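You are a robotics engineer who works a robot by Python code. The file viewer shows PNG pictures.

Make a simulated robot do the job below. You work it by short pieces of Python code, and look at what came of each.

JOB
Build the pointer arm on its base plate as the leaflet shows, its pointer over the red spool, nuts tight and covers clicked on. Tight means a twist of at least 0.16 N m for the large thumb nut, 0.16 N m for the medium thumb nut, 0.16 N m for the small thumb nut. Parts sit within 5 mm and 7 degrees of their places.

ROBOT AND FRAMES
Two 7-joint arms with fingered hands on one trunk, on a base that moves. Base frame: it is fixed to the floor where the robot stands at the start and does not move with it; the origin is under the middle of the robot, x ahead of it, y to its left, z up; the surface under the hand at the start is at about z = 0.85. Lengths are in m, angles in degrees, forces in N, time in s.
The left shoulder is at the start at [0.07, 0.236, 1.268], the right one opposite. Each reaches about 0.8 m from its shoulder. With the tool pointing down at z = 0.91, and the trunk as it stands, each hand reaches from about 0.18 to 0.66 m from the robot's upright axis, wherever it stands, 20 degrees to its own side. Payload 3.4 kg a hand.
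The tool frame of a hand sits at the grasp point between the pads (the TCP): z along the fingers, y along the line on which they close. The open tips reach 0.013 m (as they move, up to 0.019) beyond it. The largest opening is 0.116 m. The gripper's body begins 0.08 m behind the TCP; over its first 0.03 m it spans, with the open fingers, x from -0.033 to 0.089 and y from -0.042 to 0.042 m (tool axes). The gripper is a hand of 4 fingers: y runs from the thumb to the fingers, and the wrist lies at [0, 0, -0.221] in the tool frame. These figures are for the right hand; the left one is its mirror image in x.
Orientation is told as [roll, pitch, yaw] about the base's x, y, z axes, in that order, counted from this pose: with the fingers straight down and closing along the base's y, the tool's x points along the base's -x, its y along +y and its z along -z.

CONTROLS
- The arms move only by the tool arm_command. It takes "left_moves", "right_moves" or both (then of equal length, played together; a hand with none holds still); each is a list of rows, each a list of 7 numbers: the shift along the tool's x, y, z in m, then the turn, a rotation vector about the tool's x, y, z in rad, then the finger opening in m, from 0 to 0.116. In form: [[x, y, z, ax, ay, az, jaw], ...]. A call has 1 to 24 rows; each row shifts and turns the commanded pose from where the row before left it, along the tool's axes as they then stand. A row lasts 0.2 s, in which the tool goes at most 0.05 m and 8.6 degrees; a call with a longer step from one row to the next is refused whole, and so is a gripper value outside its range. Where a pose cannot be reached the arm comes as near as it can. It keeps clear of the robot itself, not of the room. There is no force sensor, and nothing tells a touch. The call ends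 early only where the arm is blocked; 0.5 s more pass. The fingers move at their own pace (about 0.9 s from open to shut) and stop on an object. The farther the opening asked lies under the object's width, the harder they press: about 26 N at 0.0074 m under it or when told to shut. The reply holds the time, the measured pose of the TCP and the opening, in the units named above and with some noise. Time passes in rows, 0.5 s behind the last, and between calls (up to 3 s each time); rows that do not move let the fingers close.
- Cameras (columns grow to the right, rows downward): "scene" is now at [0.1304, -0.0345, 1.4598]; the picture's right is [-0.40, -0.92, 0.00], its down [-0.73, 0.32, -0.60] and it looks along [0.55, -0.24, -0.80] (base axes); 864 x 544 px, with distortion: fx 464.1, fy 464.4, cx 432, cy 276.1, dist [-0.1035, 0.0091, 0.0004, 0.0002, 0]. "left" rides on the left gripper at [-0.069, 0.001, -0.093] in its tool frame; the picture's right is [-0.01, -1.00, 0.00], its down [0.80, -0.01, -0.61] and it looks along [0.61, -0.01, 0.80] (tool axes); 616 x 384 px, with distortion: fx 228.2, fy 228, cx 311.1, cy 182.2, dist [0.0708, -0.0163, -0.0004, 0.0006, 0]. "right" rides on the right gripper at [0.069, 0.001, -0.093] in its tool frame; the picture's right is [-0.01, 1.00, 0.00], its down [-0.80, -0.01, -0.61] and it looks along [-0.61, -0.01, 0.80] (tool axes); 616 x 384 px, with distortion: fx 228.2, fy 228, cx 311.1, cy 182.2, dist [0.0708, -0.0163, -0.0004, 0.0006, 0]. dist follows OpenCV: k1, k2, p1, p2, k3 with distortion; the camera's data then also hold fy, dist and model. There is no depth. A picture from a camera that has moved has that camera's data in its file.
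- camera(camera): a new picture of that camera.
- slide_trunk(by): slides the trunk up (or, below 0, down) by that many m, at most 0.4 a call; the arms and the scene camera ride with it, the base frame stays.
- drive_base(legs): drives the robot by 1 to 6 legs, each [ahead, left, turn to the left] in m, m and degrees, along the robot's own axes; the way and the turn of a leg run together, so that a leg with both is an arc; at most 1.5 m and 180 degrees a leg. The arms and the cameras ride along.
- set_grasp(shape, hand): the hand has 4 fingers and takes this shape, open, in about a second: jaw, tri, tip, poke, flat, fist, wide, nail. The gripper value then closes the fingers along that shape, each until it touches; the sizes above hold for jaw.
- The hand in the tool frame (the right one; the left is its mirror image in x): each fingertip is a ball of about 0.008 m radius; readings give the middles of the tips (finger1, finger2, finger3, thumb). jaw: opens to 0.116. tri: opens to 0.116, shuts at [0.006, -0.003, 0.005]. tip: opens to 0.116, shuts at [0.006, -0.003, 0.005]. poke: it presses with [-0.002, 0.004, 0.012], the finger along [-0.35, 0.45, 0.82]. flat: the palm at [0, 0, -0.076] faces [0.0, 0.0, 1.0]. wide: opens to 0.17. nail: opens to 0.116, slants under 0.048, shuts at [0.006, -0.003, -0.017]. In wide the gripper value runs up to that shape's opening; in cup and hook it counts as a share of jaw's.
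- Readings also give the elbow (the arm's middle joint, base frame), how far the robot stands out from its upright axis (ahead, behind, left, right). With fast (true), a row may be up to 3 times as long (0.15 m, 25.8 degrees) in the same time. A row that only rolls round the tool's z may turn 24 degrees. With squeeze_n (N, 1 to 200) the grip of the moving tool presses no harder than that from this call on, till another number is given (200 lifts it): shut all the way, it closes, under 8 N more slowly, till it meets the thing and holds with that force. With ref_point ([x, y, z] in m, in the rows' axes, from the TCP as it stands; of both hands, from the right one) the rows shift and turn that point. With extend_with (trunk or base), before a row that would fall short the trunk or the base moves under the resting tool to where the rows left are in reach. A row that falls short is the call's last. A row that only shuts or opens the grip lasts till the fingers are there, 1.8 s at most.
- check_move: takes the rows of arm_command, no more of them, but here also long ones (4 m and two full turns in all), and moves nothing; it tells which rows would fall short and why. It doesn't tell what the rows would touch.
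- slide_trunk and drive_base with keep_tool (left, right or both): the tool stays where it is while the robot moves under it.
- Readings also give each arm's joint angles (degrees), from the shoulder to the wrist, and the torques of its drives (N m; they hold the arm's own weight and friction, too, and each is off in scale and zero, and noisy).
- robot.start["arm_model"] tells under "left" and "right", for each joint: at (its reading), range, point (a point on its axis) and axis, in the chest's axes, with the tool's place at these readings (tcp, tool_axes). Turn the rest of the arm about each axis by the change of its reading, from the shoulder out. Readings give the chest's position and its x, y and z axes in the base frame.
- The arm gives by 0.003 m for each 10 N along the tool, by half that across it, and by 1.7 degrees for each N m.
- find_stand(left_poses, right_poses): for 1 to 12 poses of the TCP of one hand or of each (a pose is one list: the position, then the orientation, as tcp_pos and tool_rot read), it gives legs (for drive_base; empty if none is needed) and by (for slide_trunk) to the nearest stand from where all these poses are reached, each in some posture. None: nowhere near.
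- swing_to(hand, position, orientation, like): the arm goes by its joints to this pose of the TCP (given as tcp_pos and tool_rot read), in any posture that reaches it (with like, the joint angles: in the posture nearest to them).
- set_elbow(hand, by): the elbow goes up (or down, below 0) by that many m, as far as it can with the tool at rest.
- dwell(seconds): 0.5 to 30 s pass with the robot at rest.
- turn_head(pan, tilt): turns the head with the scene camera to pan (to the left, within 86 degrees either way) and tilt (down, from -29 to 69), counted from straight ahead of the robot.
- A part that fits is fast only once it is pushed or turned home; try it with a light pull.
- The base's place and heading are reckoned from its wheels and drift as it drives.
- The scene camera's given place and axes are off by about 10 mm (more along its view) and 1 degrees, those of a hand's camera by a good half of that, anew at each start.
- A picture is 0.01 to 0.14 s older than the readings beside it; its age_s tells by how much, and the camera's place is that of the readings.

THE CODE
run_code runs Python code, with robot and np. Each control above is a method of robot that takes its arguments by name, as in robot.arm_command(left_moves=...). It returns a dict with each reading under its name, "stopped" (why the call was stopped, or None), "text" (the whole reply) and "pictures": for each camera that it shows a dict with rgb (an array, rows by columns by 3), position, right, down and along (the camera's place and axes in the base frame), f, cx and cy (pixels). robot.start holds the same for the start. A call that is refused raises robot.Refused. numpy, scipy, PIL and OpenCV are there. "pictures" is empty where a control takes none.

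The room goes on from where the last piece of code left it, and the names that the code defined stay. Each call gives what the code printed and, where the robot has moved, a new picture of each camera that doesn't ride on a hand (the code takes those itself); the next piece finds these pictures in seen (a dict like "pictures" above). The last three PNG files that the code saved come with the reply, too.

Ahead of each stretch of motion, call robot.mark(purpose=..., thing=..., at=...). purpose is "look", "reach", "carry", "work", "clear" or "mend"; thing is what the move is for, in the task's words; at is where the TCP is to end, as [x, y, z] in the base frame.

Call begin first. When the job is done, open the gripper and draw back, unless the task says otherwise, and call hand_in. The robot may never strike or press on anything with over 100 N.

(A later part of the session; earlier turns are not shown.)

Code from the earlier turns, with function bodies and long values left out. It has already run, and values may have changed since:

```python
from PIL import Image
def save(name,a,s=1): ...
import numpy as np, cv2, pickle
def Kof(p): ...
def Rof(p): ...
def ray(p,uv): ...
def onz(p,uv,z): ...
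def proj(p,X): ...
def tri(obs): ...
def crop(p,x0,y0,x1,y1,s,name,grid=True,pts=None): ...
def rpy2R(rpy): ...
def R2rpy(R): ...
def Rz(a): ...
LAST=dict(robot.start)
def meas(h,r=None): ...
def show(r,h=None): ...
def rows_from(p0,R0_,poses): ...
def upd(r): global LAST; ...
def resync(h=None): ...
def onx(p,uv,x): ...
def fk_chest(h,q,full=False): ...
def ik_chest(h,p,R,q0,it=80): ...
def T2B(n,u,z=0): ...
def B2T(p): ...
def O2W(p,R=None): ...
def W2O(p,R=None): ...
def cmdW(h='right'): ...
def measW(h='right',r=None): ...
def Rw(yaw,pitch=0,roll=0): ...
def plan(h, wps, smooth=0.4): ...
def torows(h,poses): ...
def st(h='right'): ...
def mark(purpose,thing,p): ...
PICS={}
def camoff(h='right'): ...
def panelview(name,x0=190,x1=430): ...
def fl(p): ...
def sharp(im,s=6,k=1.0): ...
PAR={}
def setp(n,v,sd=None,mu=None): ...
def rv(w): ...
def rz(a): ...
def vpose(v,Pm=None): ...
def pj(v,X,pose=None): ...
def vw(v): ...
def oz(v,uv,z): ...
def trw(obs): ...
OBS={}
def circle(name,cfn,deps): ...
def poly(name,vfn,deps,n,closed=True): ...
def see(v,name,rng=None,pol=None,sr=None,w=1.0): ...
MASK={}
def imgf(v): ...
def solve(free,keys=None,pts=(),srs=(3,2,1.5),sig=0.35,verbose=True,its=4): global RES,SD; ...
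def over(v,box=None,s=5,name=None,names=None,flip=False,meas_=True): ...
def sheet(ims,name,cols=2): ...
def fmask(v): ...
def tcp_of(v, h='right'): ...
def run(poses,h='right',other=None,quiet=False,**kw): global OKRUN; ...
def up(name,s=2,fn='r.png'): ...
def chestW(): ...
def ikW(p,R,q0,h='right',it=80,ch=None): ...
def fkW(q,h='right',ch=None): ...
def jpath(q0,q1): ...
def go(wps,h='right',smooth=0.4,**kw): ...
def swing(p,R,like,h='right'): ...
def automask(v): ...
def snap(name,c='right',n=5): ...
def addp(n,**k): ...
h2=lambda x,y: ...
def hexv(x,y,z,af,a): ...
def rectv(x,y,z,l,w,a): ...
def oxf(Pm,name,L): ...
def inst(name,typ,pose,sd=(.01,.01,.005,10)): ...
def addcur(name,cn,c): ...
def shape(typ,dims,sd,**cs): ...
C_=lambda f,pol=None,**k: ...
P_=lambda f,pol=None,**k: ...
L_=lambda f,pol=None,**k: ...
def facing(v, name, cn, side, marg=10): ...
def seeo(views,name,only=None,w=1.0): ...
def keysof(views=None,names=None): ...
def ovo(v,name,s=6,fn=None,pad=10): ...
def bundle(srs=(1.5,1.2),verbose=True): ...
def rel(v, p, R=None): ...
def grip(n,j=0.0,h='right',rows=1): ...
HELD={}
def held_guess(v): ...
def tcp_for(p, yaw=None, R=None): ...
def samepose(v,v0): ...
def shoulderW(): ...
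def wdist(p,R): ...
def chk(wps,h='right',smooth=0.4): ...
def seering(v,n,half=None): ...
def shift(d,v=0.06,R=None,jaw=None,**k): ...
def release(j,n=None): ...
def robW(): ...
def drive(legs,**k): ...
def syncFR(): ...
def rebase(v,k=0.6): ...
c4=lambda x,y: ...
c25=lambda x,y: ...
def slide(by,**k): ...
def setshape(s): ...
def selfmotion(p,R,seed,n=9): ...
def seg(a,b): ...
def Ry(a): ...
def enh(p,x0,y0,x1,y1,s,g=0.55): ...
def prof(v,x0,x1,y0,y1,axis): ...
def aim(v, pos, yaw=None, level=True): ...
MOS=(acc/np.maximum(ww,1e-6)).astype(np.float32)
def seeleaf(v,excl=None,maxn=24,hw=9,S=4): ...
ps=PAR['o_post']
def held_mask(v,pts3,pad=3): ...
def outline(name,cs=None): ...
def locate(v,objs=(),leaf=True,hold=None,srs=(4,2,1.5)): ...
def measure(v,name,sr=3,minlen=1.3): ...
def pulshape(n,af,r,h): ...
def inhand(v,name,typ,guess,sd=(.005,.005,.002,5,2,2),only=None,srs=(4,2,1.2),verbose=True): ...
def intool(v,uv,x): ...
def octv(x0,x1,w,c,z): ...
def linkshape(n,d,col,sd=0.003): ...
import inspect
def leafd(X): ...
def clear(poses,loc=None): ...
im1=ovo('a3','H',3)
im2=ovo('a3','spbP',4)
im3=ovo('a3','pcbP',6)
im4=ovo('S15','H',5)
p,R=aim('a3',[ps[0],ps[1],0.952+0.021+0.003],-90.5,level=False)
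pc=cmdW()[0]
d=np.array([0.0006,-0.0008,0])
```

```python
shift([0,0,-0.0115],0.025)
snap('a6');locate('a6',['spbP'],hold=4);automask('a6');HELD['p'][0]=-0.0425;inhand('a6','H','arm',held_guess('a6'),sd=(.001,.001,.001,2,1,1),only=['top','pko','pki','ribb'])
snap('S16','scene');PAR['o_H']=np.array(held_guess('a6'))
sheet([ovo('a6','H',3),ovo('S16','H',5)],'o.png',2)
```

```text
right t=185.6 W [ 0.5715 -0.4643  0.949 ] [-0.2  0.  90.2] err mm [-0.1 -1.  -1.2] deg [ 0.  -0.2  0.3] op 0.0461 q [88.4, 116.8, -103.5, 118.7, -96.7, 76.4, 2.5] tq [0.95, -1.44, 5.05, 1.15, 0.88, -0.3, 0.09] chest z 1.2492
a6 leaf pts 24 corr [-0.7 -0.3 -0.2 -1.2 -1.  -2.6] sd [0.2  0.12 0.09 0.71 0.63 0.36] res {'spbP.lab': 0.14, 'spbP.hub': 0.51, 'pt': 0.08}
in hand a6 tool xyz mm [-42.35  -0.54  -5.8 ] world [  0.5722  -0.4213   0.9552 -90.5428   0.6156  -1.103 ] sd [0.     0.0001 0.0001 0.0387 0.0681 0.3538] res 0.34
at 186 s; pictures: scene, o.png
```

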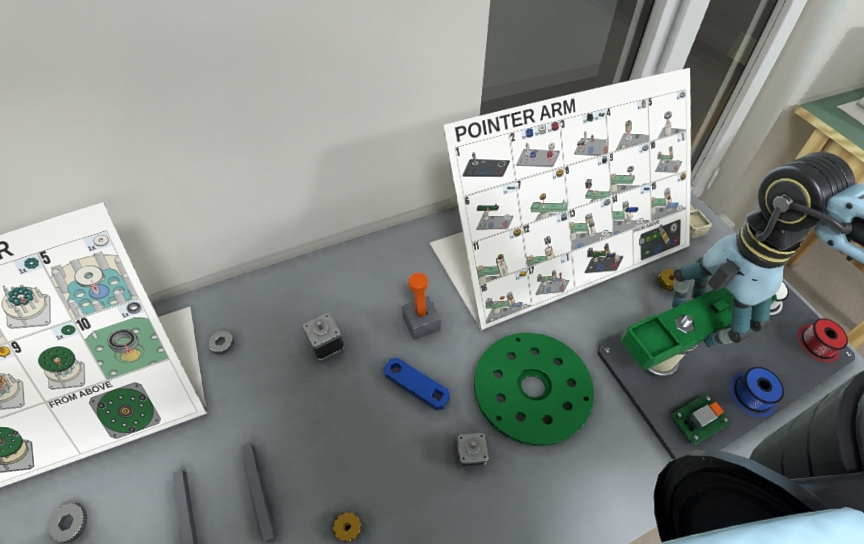

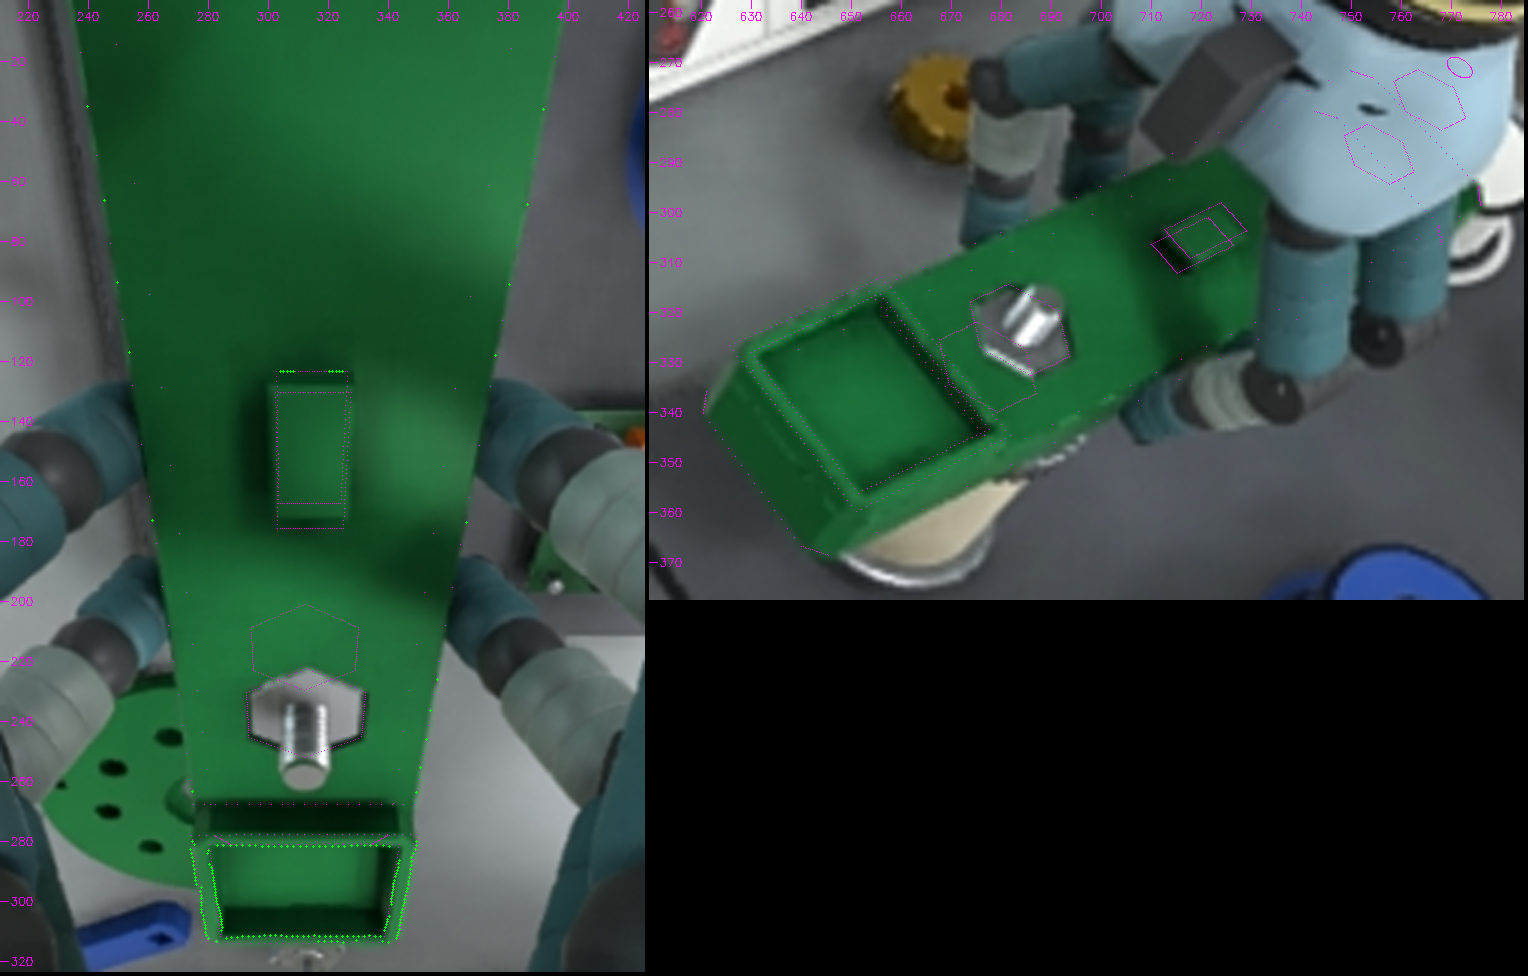

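```python
print(MOS.shape)
Image.fromarray(np.clip(MOS,0,255).astype(np.uint8)).save('m.png')
X=np.array([0.678,-0.542,0.857]);L=[]
for v in PICS:
    if PICS[v]['cam']!='right':continue
    try:uv=pj(v,X)[0]
    except Exception as e:continue
    o,C=vpose(v)
    if 15<uv[0]<600 and 10<uv[1]<320 and not (v in MASK and MASK[v][int(uv[1]),int(uv[0])]):L.append((round(np.linalg.norm(o-X),3),v,uv.round()))
L.sort(key=lambda x:x[0]);print(L)
ims=[]
for d,v,uv in L[:9]:
    r=int(8/d);im=crop(PICS[v],uv[0]-r,uv[1]-r,uv[0]+r,uv[1]+r,int(200/r),None);cv2.putText(im,v,(30,60),0,1,(255,0,0),2);ims.append(im)
sheet(ims,'o.png',3)
```

```text
(600, 850)
[(np.float64(0.157), 's7', array([161., 102.])), (np.float64(0.164), 's6', array([171.,  98.])), (np.float64(0.171), 's5', array([179., 104.])), (np.float64(0.218), 'w8', array([564., 188.])), (np.float64(0.229), 'w7', array([543., 173.])), (np.float64(0.241), 'w6', array([516., 158.])), (np.float64(0.31), 'b4', array([355., 316.])), (np.float64(0.312), 'r5', array([587., 263.])), (np.float64(0.321), 'b3', array([351., 295.])), (np.float64(0.321), 'r4', array([564., 245.])), (np.float64(0.394), 'w5', array([ 17., 141.])), (np.float64(0.521), 'R1', array([193.,  84.]))]
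at 186 s; pictures: m.png, o.png
```

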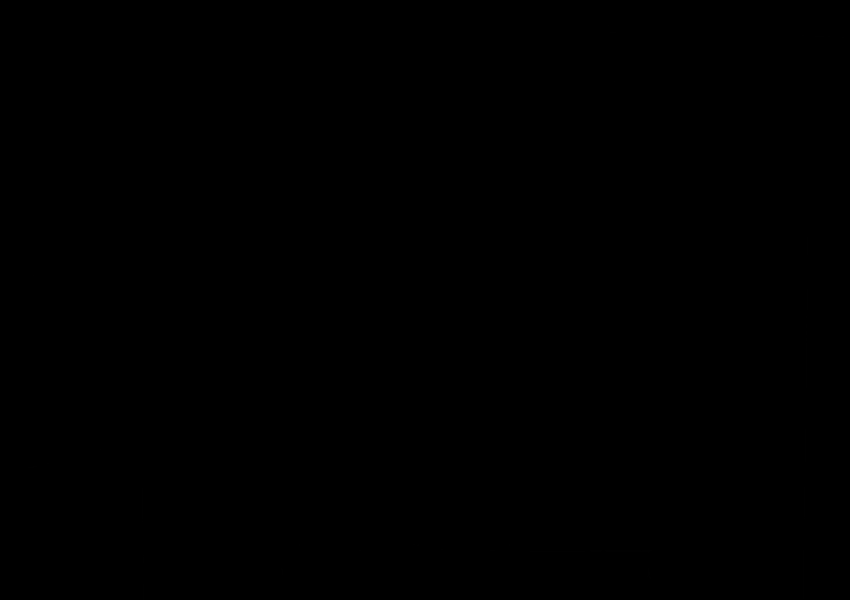

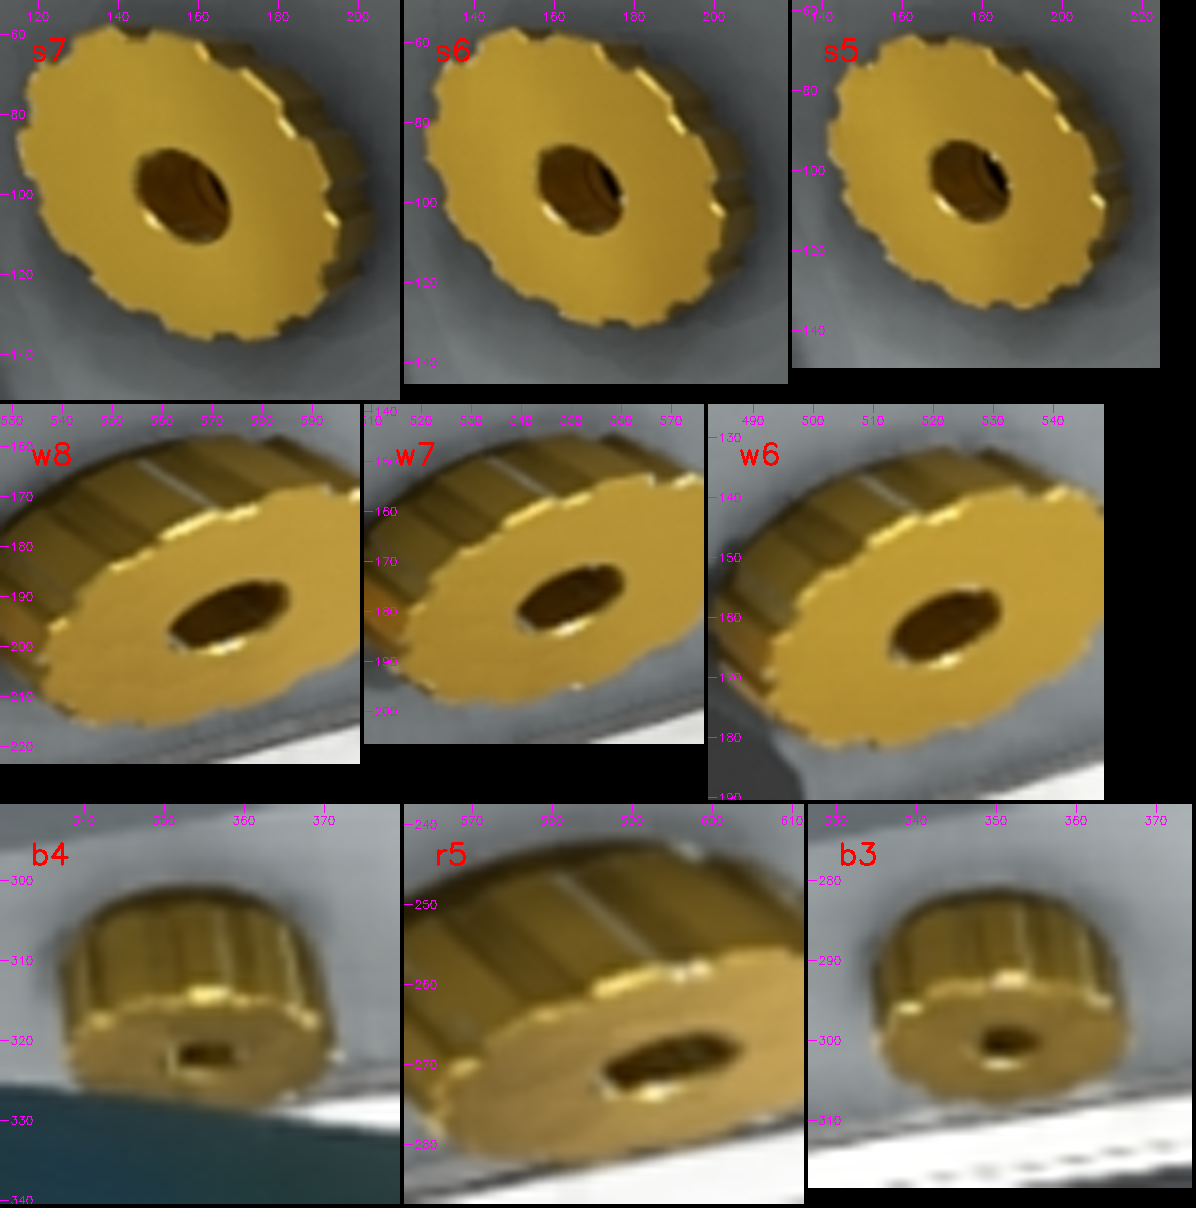

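```python
def nutshape(n,rh,r,h):
    shape(n,[rh,r,h],[.002,.003,.004],hole=C_(lambda d:(0,0,-.0003,d[0]),1),out=C_(lambda d:(0,0,-.0003,d[1]),None,side='far'),outn=C_(lambda d:(0,0,-.0003,d[1]),-1,side='near',w=0.5),foot=C_(lambda d:(0,0,-d[2]+.0005,d[1]),None,side='near',opt=1,w=0.5))
nutshape('nutL',.005,.019,.016)
c=trw([('s7',(156,100.5)),('w8',(573,193.5)),('b3',(352,300.3)),('w6',(522,161.5))]);print(c)
c=c[0] if isinstance(c,tuple) else c
inst('nutL','nutL',[*c[:3],0],(.01,.01,.005,.01))
vs=['s7','s5','w8','w6','b3']
ks=seeo(vs,'nutL',['hole','out','outn'])
solve(['o_nutL','d_nutL'],keys=ks,srs=(5,3,2))
sheet([ovo(v,'nutL',5) for v in vs],'o.png',3)
m=MOS/MOS.max()*255
Image.fromarray(cv2.resize(m.astype(np.uint8),None,fx=2,fy=2,interpolation=cv2.INTER_CUBIC)).save('m.png')
```

```text
(array([ 0.6768, -0.5425,  0.8634]), [array([0.1, 2.5]), array([-0.1,  0.2]), array([-0.7, -0.1]), array([-0.7, -0.1])])
med|r| {'b3': 0.74, 's5': 0.49, 's7': 0.69, 'w6': 0.52, 'w8': 0.4}
o_nutL [ 0.675  -0.5434  0.8651 -0.    ] sd [0.0001 0.     0.0001 0.01  ]
d_nutL [0.0053 0.0184 0.016 ] sd [0.    0.    0.004]
at 186 s; pictures: o.png, m.png
```

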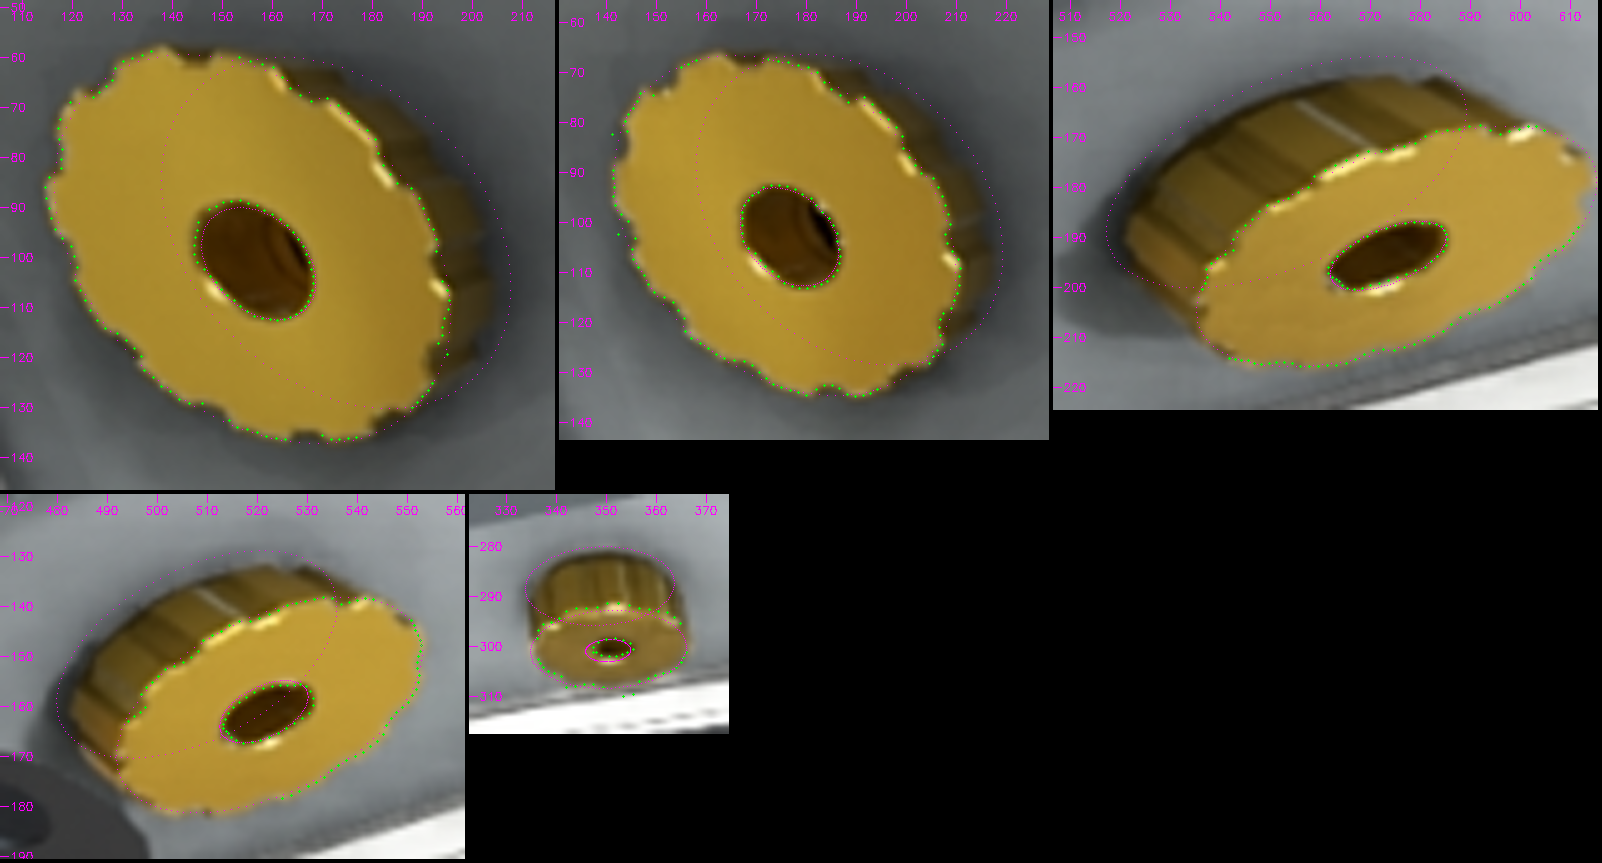

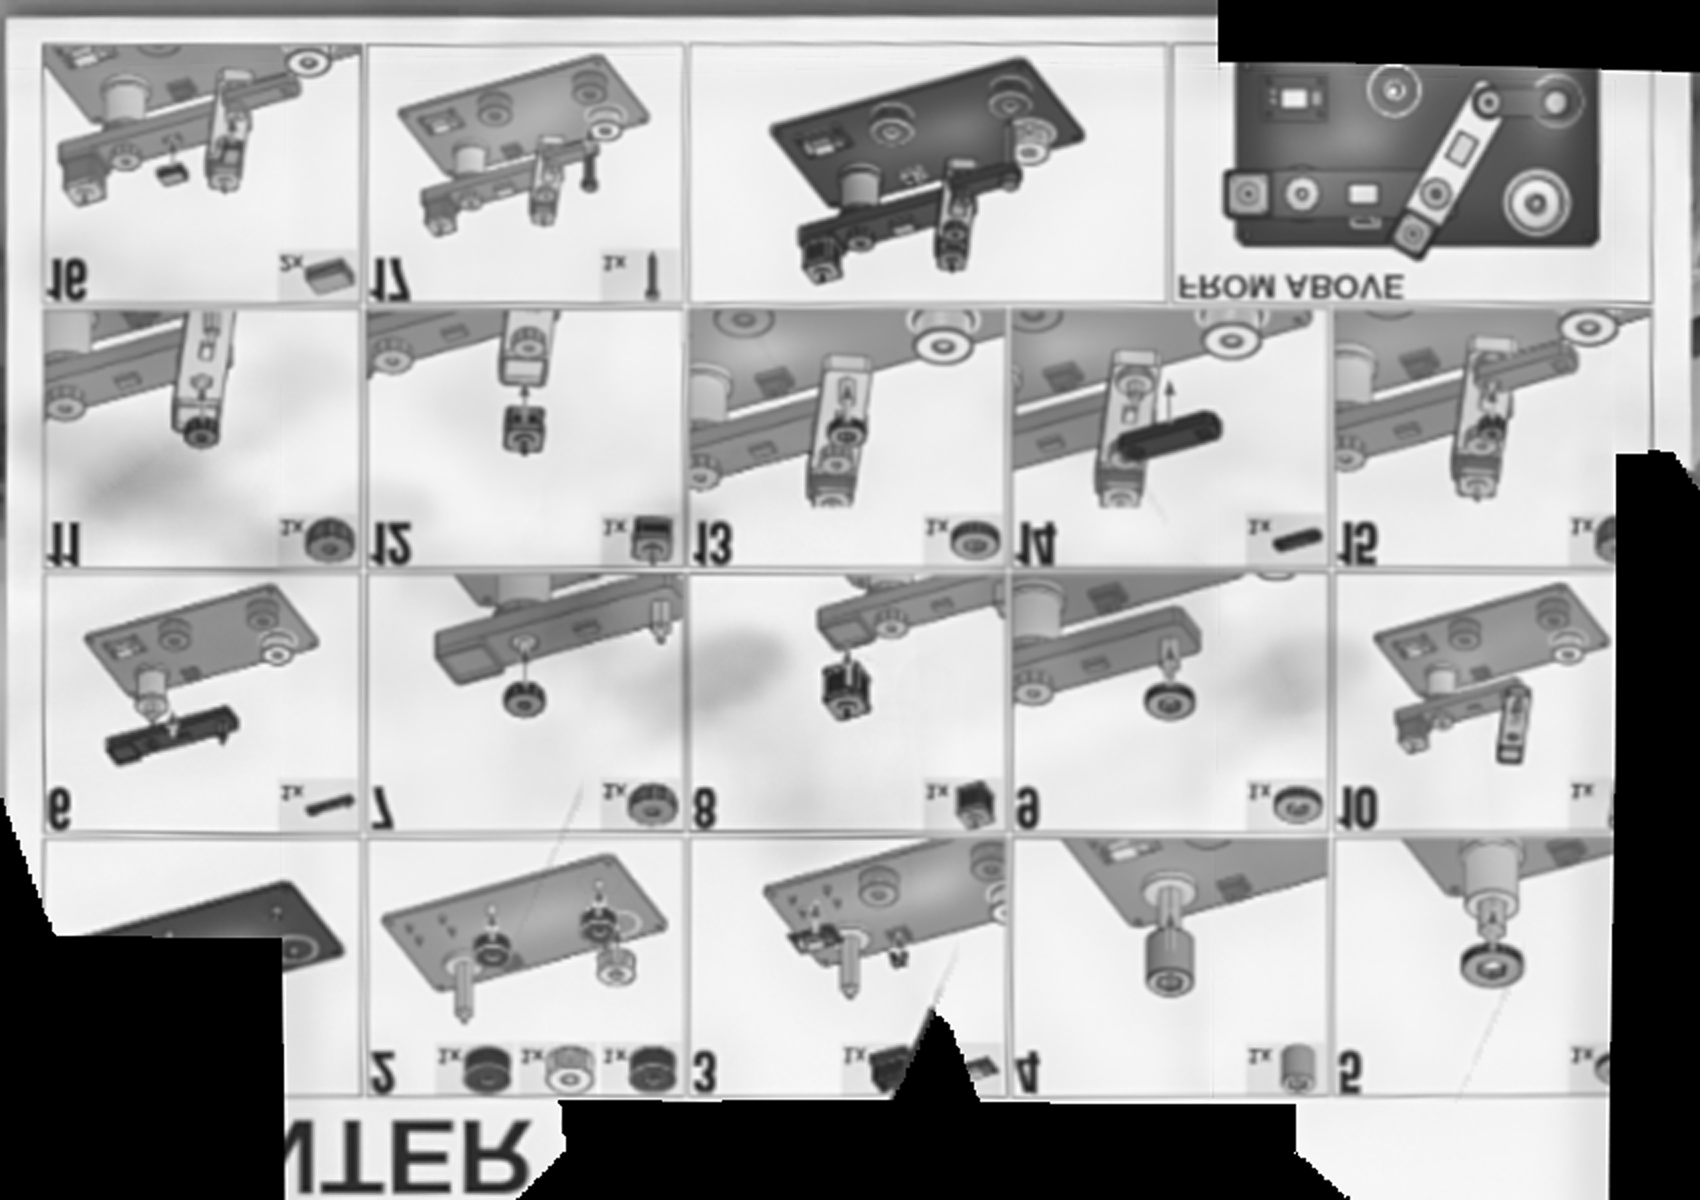

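```python
q0=np.array(LAST['right_joint angles'])
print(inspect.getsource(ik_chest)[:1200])
for p,y in [([0.676,-0.543,0.866],90),([0.676,-0.543,0.866],180),([ps[0],ps[1],0.975],90),([0.571,-0.562,1.0],90),([0.475,-0.62,1.03],90)]:
    print(p,y,ikW(p,Rw(y),q0),wdist(p,Rw(y)))
```

```text
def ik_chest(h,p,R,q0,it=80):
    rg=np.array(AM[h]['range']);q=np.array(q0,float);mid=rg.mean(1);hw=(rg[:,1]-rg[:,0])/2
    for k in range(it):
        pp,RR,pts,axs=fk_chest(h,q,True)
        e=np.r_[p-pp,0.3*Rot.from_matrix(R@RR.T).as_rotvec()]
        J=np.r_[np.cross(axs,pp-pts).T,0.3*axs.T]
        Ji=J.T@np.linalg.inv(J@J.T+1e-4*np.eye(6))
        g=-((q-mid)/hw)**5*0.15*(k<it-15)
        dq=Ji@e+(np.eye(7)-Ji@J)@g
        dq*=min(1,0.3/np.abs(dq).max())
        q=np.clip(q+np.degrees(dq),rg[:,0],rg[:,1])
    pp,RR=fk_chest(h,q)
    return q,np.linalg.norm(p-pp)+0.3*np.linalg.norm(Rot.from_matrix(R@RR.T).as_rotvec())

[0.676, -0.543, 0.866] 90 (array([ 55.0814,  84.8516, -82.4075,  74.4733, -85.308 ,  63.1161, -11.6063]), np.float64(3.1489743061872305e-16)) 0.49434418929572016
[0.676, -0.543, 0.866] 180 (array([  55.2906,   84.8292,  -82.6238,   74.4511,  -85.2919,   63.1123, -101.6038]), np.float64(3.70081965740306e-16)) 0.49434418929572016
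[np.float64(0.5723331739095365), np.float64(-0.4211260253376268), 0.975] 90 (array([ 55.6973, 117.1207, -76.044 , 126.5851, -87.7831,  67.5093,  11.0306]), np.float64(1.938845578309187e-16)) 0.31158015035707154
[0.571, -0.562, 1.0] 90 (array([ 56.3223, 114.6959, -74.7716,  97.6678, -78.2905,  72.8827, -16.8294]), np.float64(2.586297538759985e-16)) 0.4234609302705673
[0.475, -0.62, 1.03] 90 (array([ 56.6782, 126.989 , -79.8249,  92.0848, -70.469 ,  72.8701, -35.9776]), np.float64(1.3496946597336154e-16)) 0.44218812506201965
at 186 s; pictures: none, as the robot has not moved
```

```python
p0=cmdW()[0];nL=PAR['o_nutL'][:3].copy()
hov=np.array([nL[0],nL[1],0.905])
wps=[(p0+[0,0,0.001],None,0.066,0.1),(p0+[0,0,0.045],None,0.066,0.15),([0.60,-0.485,1.025],Rw(125),0.06),([0.655,-0.525,1.02],Rw(205),0.044),([0.674,-0.541,0.965],Rw(235),0.042,0.15),(hov,Rw(235),0.042,0.12)]
clear(plan('right',wps));print(chk(wps))
mark('clear','green upper arm',p0+[0,0,0.045])
P=plan('right',wps)
for i,(p,R,j) in enumerate(P):print(i,p.round(3),R2rpy(R)[2].round(0),round(j,3))
```

```text
leaf [0.129 0.129 0.13  0.136 0.145 0.146 0.142 0.138 0.135 0.133 0.13  0.128 0.127 0.119 0.114 0.11  0.105 0.099 0.094 0.089 0.074 0.059 0.046 0.034
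 0.022 0.013 0.01 ]
wall [0.353 0.353 0.353 0.353 0.351 0.344 0.335 0.327 0.311 0.295 0.28  0.268 0.257 0.249 0.243 0.238 0.233 0.226 0.222 0.219 0.219 0.221 0.225 0.227
 0.227 0.227 0.226]
low [0.94  0.941 0.943 0.956 0.976 0.991 0.998 1.004 1.011 1.014 1.014 1.014 1.013 1.013 1.012 1.012 1.011 1.011 1.01  1.003 0.99  0.976 0.96  0.941
 0.918 0.901 0.895]
True
0 [ 0.572 -0.463  0.95 ] 90.0 0.007
1 [ 0.572 -0.463  0.951] 90.0 0.025
2 [ 0.572 -0.463  0.953] 90.0 0.049
3 [ 0.572 -0.463  0.966] 90.0 0.063
4 [ 0.573 -0.464  0.986] 92.0 0.066
5 [ 0.577 -0.468  1.001] 97.0 0.065
6 [ 0.584 -0.472  1.008] 105.0 0.063
7 [ 0.59  -0.477  1.014] 113.0 0.062
8 [ 0.596 -0.482  1.021] 121.0 0.061
9 [ 0.602 -0.487  1.024] 129.0 0.059
10 [ 0.608 -0.491  1.024] 136.0 0.058
11 [ 0.613 -0.495  1.024] 144.0 0.056
12 [ 0.619 -0.499  1.023] 152.0 0.055
13 [ 0.624 -0.503  1.023] 160.0 0.053
14 [ 0.63  -0.507  1.022] 168.0 0.051
15 [ 0.635 -0.511  1.022] 176.0 0.05
16 [ 0.641 -0.515  1.021] -176.0 0.048
17 [ 0.646 -0.519  1.021] -168.0 0.047
18 [ 0.652 -0.522  1.02 ] -160.0 0.045
19 [ 0.657 -0.527  1.013] -152.0 0.044
20 [ 0.662 -0.531  1.   ] -144.0 0.043
21 [ 0.667 -0.535  0.986] -136.0 0.043
22 [ 0.671 -0.539  0.97 ] -129.0 0.042
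23 [ 0.674 -0.541  0.951] -126.0 0.042
24 [ 0.675 -0.542  0.928] -125.0 0.042
25 [ 0.675 -0.543  0.911] -125.0 0.042
26 [ 0.675 -0.543  0.905] -125.0 0.042
at 186 s; pictures: scene
```

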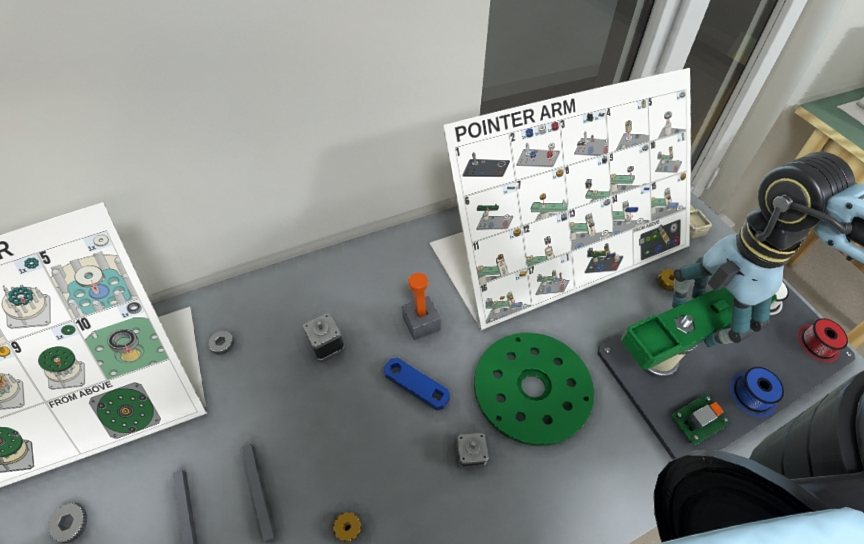

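```python
for v in ['a1','a2','s5','s7','p3','g3','g7','w5','v3']:print(v,PICS[v]['read']['right_opening'],PICS[v]['read']['right_fingertips'][0])
def toolpt(v,uv,x):
    o,C=vpose(v);t,R=tcp_of(v);d=ray(vw(v),np.array([uv],float))[0];o=R.T@(o-t);d=R.T@d
    return o+d*(x-o[0])/d[0]
print(toolpt('a2',h2(958,368),0.030),toolpt('a2',h2(1028,392),0.030),toolpt('a1',h2(993,378),0.030),toolpt('a1',h2(1070,404),0.030))
up('s7',2,'r.png')
```

```text
a1 0.0662 [0.0191, 0.0409, 0.0042]
a2 0.0462 [0.0192, 0.0302, 0.004]
s5 0.0027 [0.0192, 0.005, 0.0046]
s7 0.0027 [0.0192, 0.005, 0.0046]
p3 0.0268 [0.0196, 0.0222, 0.0056]
g3 0.0473 [0.0185, 0.0328, 0.0051]
g7 0.0539 [0.0187, 0.0341, 0.0041]
w5 0.0333 [0.019, 0.0238, 0.0056]
v3 0.0335 [0.0185, 0.0252, 0.0036]
[ 0.03    0.0473 -0.043 ] [ 0.03    0.0532 -0.0482] [ 0.03    0.0507 -0.0453] [ 0.03    0.0567 -0.0506]
at 186 s; pictures: r.png
```

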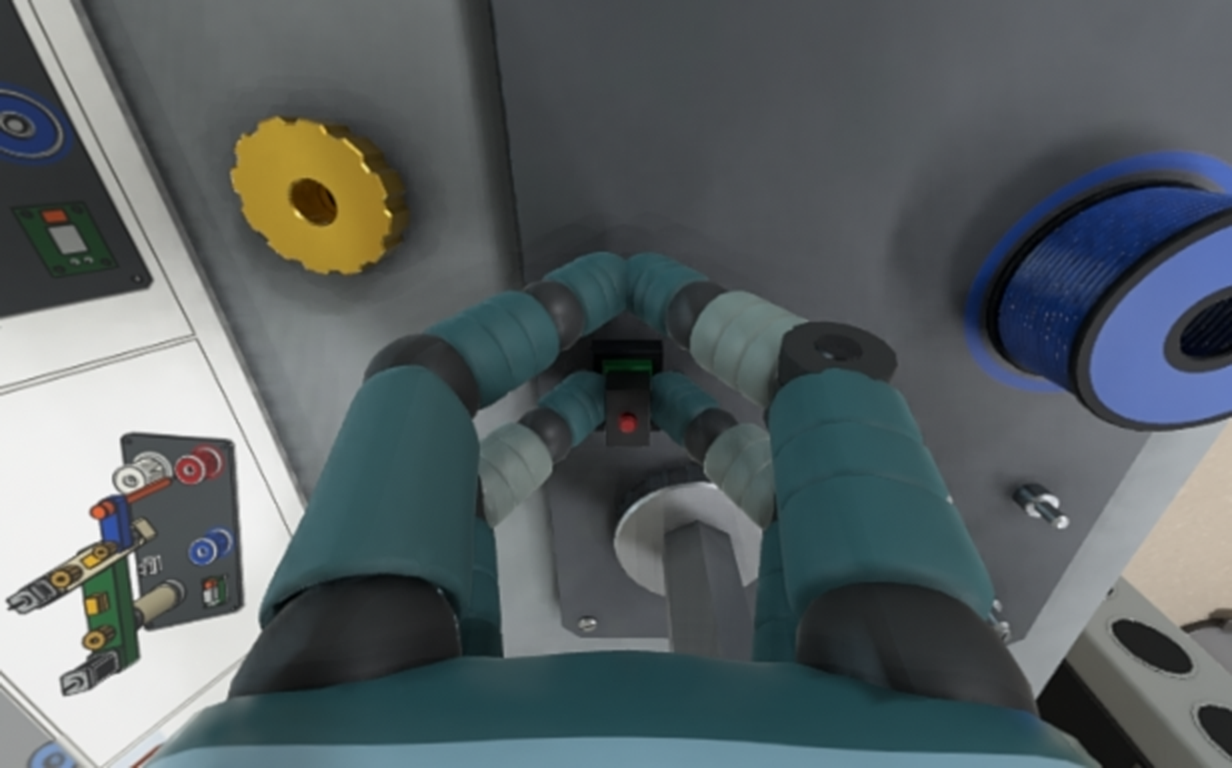

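```python
def handpts(j):
    return np.array([[x,s*(j/2+.016),.008] for x in (-.027,.027) for s in (-1,1)]+[[x,s*(.047+.2*j),-.043] for x in (-.031,.031) for s in (-1,1)]+[[.11,y,z] for y in (-.025,.025) for z in (-.08,-.12)]+[[-.075,y,z] for y in (-.02,.02) for z in (-.12,-.17)])
def clear(poses,loc=None,full=False):
    out=[]
    for p,R,j in poses:
        A=handpts(j) if loc is None else np.r_[handpts(j),loc];X=A@R.T+p
        out.append((leafd(X).min(),0.985-X[:,0].max(),X[:,2].min()))
    out=np.array(out)
    if full:print('leaf',out[:,0].round(3));print('wall',out[:,1].round(3));print('low',out[:,2].round(3))
    else:print('min leaf %.3f wall %.3f'%(out[:,0].min(),out[:,1].min()))
release(0.066)
wps=[(p0+[0,0,0.045],None,0.066,0.15),([0.60,-0.485,1.025],Rw(125),0.06),([0.655,-0.525,1.02],Rw(205),0.044),([0.674,-0.541,0.965],Rw(237),0.04,0.15),(hov,Rw(237),0.04,0.12)]
P=plan('right',wps);clear(P);assert chk(wps)
run(P[:4],quiet=True)
mark('reach','large thumb nut',[nL[0],nL[1],0.866])
run(P[4:])
snap('n1');up('n1');snap('S17','scene')
```

```text
min leaf 0.031 wall 0.219
right t=192.6 W [ 0.6753 -0.5447  0.9033] [   0.2   -0.1 -123. ] err mm [ 0.3 -1.3 -1.7] deg [-0.19 -0.11  0.01] op 0.0389 q [73.7, 90.0, -95.7, 80.7, -86.3, 68.1, -156.9] tq [5.25, 2.64, 5.76, -0.52, 0.09, 0.02, 0.13] chest z 1.2473
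at 193 s; pictures: scene, r.png
```

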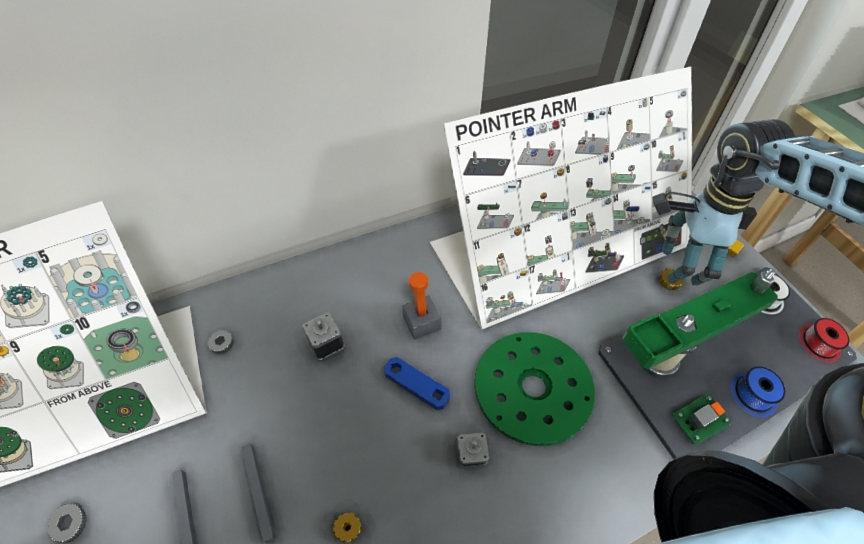

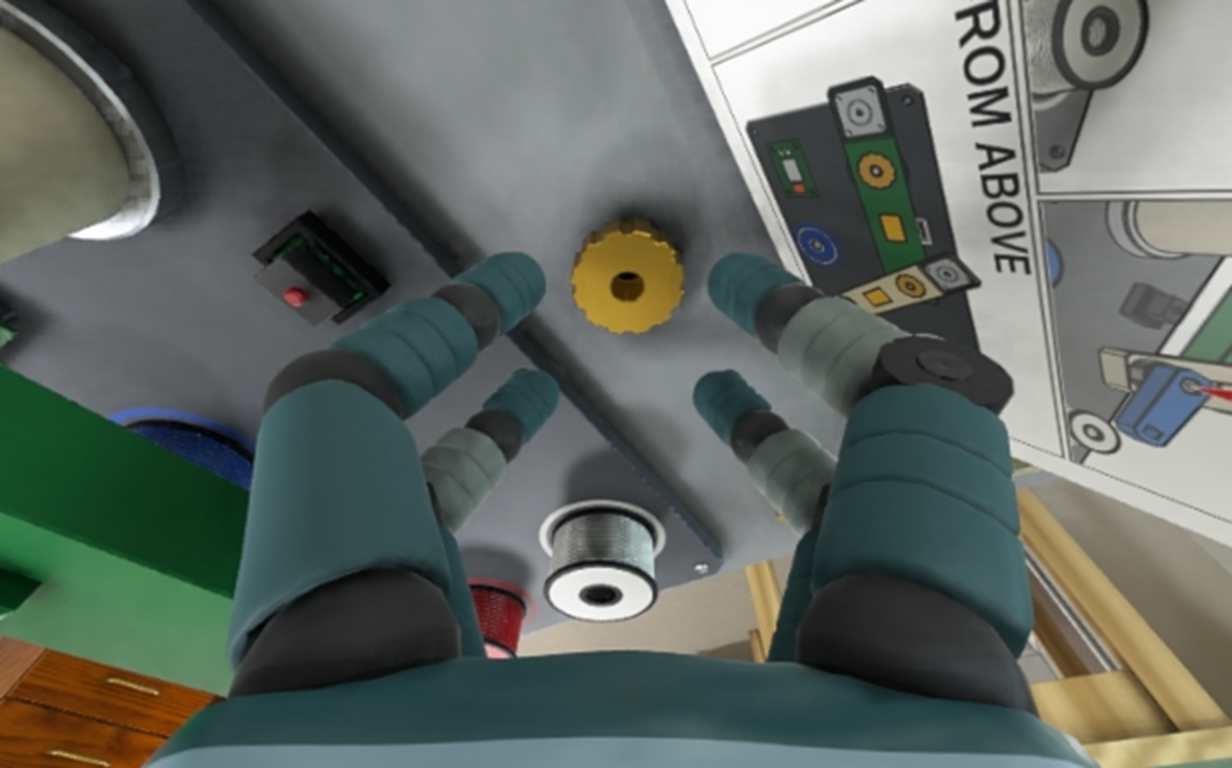

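```python
m0=MASK['n1']
locate('n1',['spwP'])
ks=seeo(['n1','s7','s5','w8','w6','b3'],'nutL',['hole','out','outn'])
for v in ['s7','s5','w8','w6','b3']:
    for k in keysof([v],['nutL']):OBS[k]['w']*=0.4
solve(['o_nutL','d_nutL'],keys=ks,srs=(3,2))
print('plate edge',oz('n1',[h2(420,225),h2(700,520)],0.857))
t,R=tcp_of('n1');print(t,R.T@(PAR['o_nutL'][:3]-t))
inst('armP','arm',[ps[0],ps[1],0.9545,-90.5,0,0],(.001,.001,.002,1,.5,.5))
ks=seeo('S17','armP',['top','bot','ph','pko','pki'])+seeo('S17','spbP')+seeo('S17','disc',['out'])
lp=seeleaf('S17')
solve(['v_S17'],keys=[k for k in ks if not k[1].startswith('armP')],pts=lp,verbose=False)
solve(['o_armP'],keys=[k for k in ks if k[1].startswith('armP')],srs=(3,2))
sheet([ovo('n1','nutL',8),ovo('S17','armP',5)],'o.png',2)
```

```text
n1 leaf pts 0 corr [ 1.2 -1.7  0.6 -1.7 -0.2  2.7] sd [0.35 0.35 0.32 1.08 1.08 1.07] res {'spwP.lab': 0.08, 'spwP.hub': 0.15}
med|r| {'b3': 0.42, 'n1': 0.36, 's5': 0.79, 's7': 0.69, 'w6': 0.7, 'w8': 0.51}
o_nutL [ 0.676  -0.543   0.8644 -0.    ] sd [0.0001 0.0001 0.0001 0.01  ]
d_nutL [0.0055 0.0182 0.016 ] sd [0.0001 0.0001 0.004 ]
plate edge [[ 0.6308 -0.4929  0.857 ]
 [ 0.6323 -0.6818  0.857 ]]
[ 0.6756 -0.5436  0.9028] [ 0.0006 -0.0001  0.0385]
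med|r| {'S17': 0.27}
o_armP [  0.5722  -0.4213   0.9551 -90.2687   1.1227  -0.5179] sd [0.0003 0.0006 0.0008 0.0687 0.1131 0.2691]
at 193 s; pictures: o.png
```

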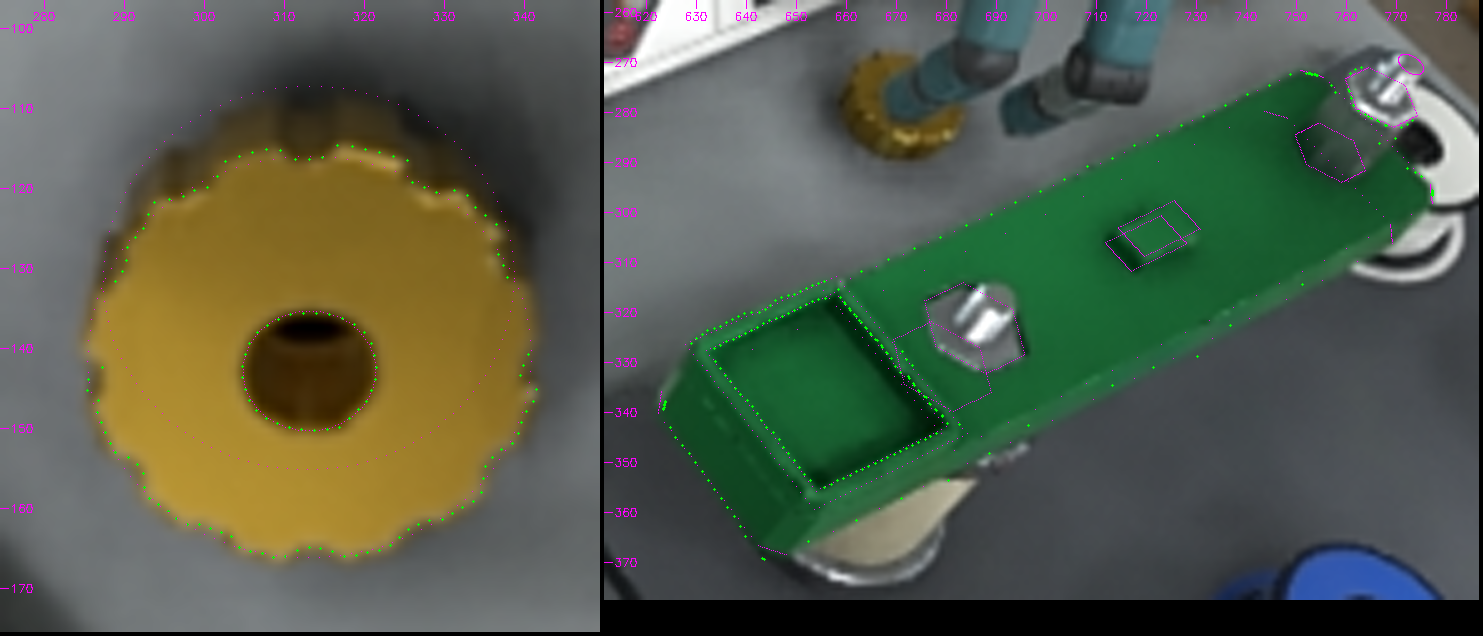

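```python
p,R=rel('n1',PAR['o_nutL'][:3]+[0,0,-0.0005],None)
go([(p,None,0.033,0.08)],smooth=0.3)
grip(12)
snap('n2');up('n2')
inhand('n2','H','nutL',[*PAR['o_nutL'][:3],0],sd=(.003,.003,.002,.01,2,2),only=['hole','out','outn'])
ovo('n2','H',7,'o.png')
```

```text
right t=194.0 W [ 0.6757 -0.5408  0.864 ] [   0.2   -0.1 -123. ] err mm [ 0.3  2.  -2. ] deg [-0.19 -0.11  0.01] op 0.0332 q [68.6, 85.7, -98.1, 76.0, -84.0, 60.9, -158.0] tq [5.72, 4.58, 5.15, -0.84, 0.08, -0.01, 0.11] chest z 1.2517
right t=195.4 W [ 0.6755 -0.541   0.8637] [   0.2   -0.1 -123. ] err mm [ 0.1  1.9 -2.3] deg [-0.19 -0.11  0.01] op 0.0187 q [68.6, 85.7, -98.1, 76.1, -84.1, 60.8, -158.0] tq [6.34, 3.85, 5.54, -1.09, 0.15, 0.12, 0.12] chest z 1.2517
 tips [[0.0187, 0.0163, 0.0044], [-0.0189, 0.0149, 0.0039], [-0.019, -0.0159, 0.0043], [0.0189, -0.0147, 0.004]]
in hand n2 tool xyz mm [ 1.36 -0.65 -3.21] world [ 0.6756 -0.5395  0.8657  0.      1.4713  0.25  ] sd [0.0002 0.0004 0.0006 0.01   0.9417 0.8668] res 0.2
at 195 s; pictures: scene, r.png, o.png
```

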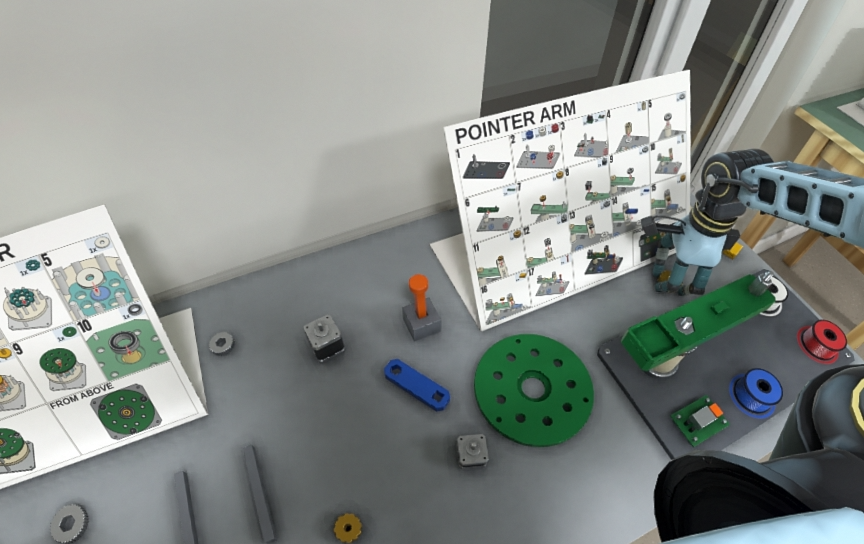

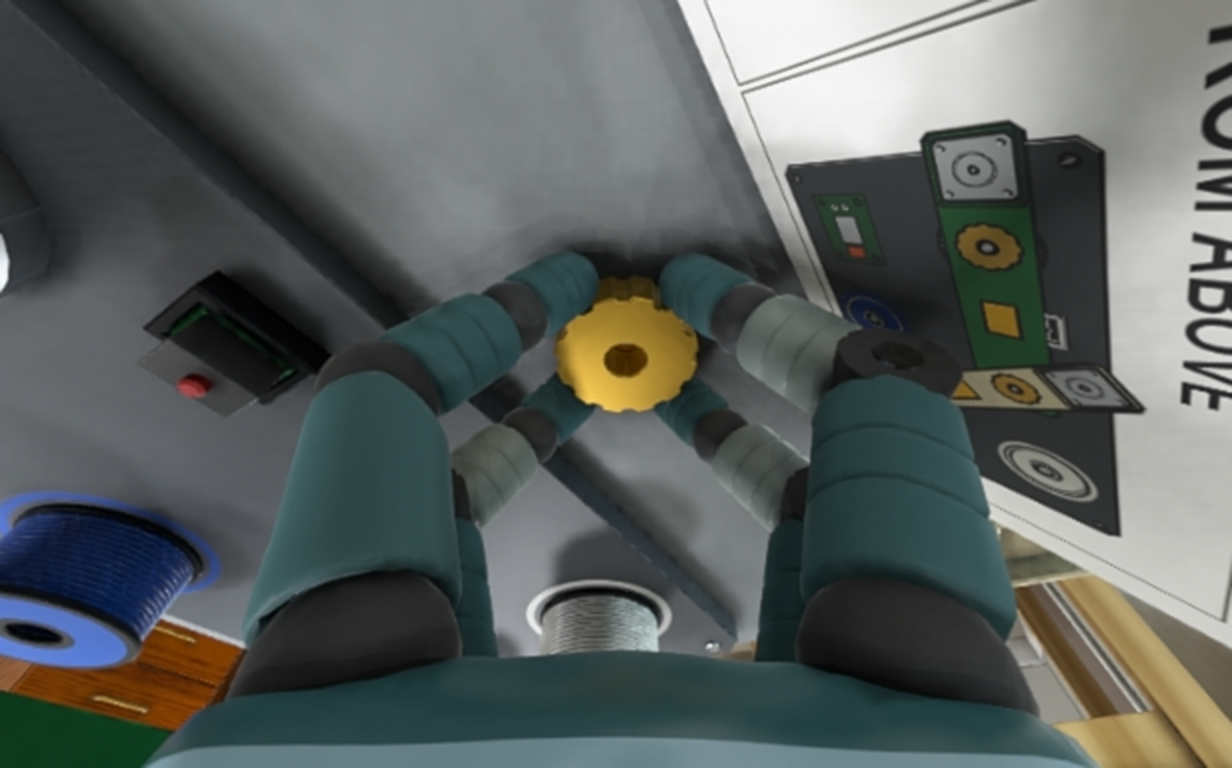

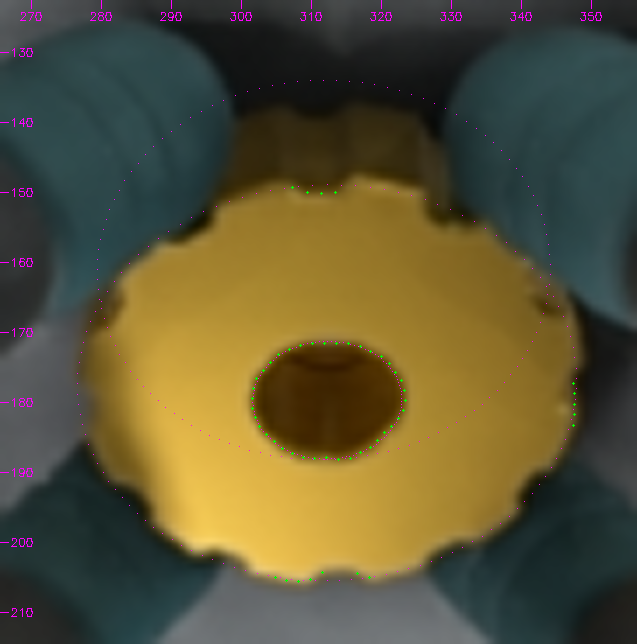

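```python
print(toolpt('n2',(312.5,179.7),0.0))
p0=cmdW()[0];pT=np.array([ps[0],ps[1],0.993])
wps=[(p0+[0,0,.03],None,None,0.12),([0.665,-0.53,0.985],Rw(245),None,0.2),([0.60,-0.45,1.005],Rw(262),None,0.2),(pT,Rw(266),None,0.1)]
P=plan('right',wps);clear(P)
mark('carry','large thumb nut',pT)
go(wps)
snap('n3');up('n3');snap('S18','scene')
```

```text
[ 0.     -0.0005 -0.0009]
min leaf 0.027 wall 0.229
right t=198.3 W [ 0.5718 -0.42    0.9901] [  0.4   0.3 -93.7] err mm [-0.5  1.1 -2.9] deg [ 0.27 -0.42  0.31] op 0.0183 q [75.1, 118.3, -87.2, 128.4, -90.9, 77.1, -165.9] tq [2.13, 2.56, 6.2, -0.12, 0.19, 0.15, 0.04] chest z 1.2517
at 198 s; pictures: scene, r.png
```

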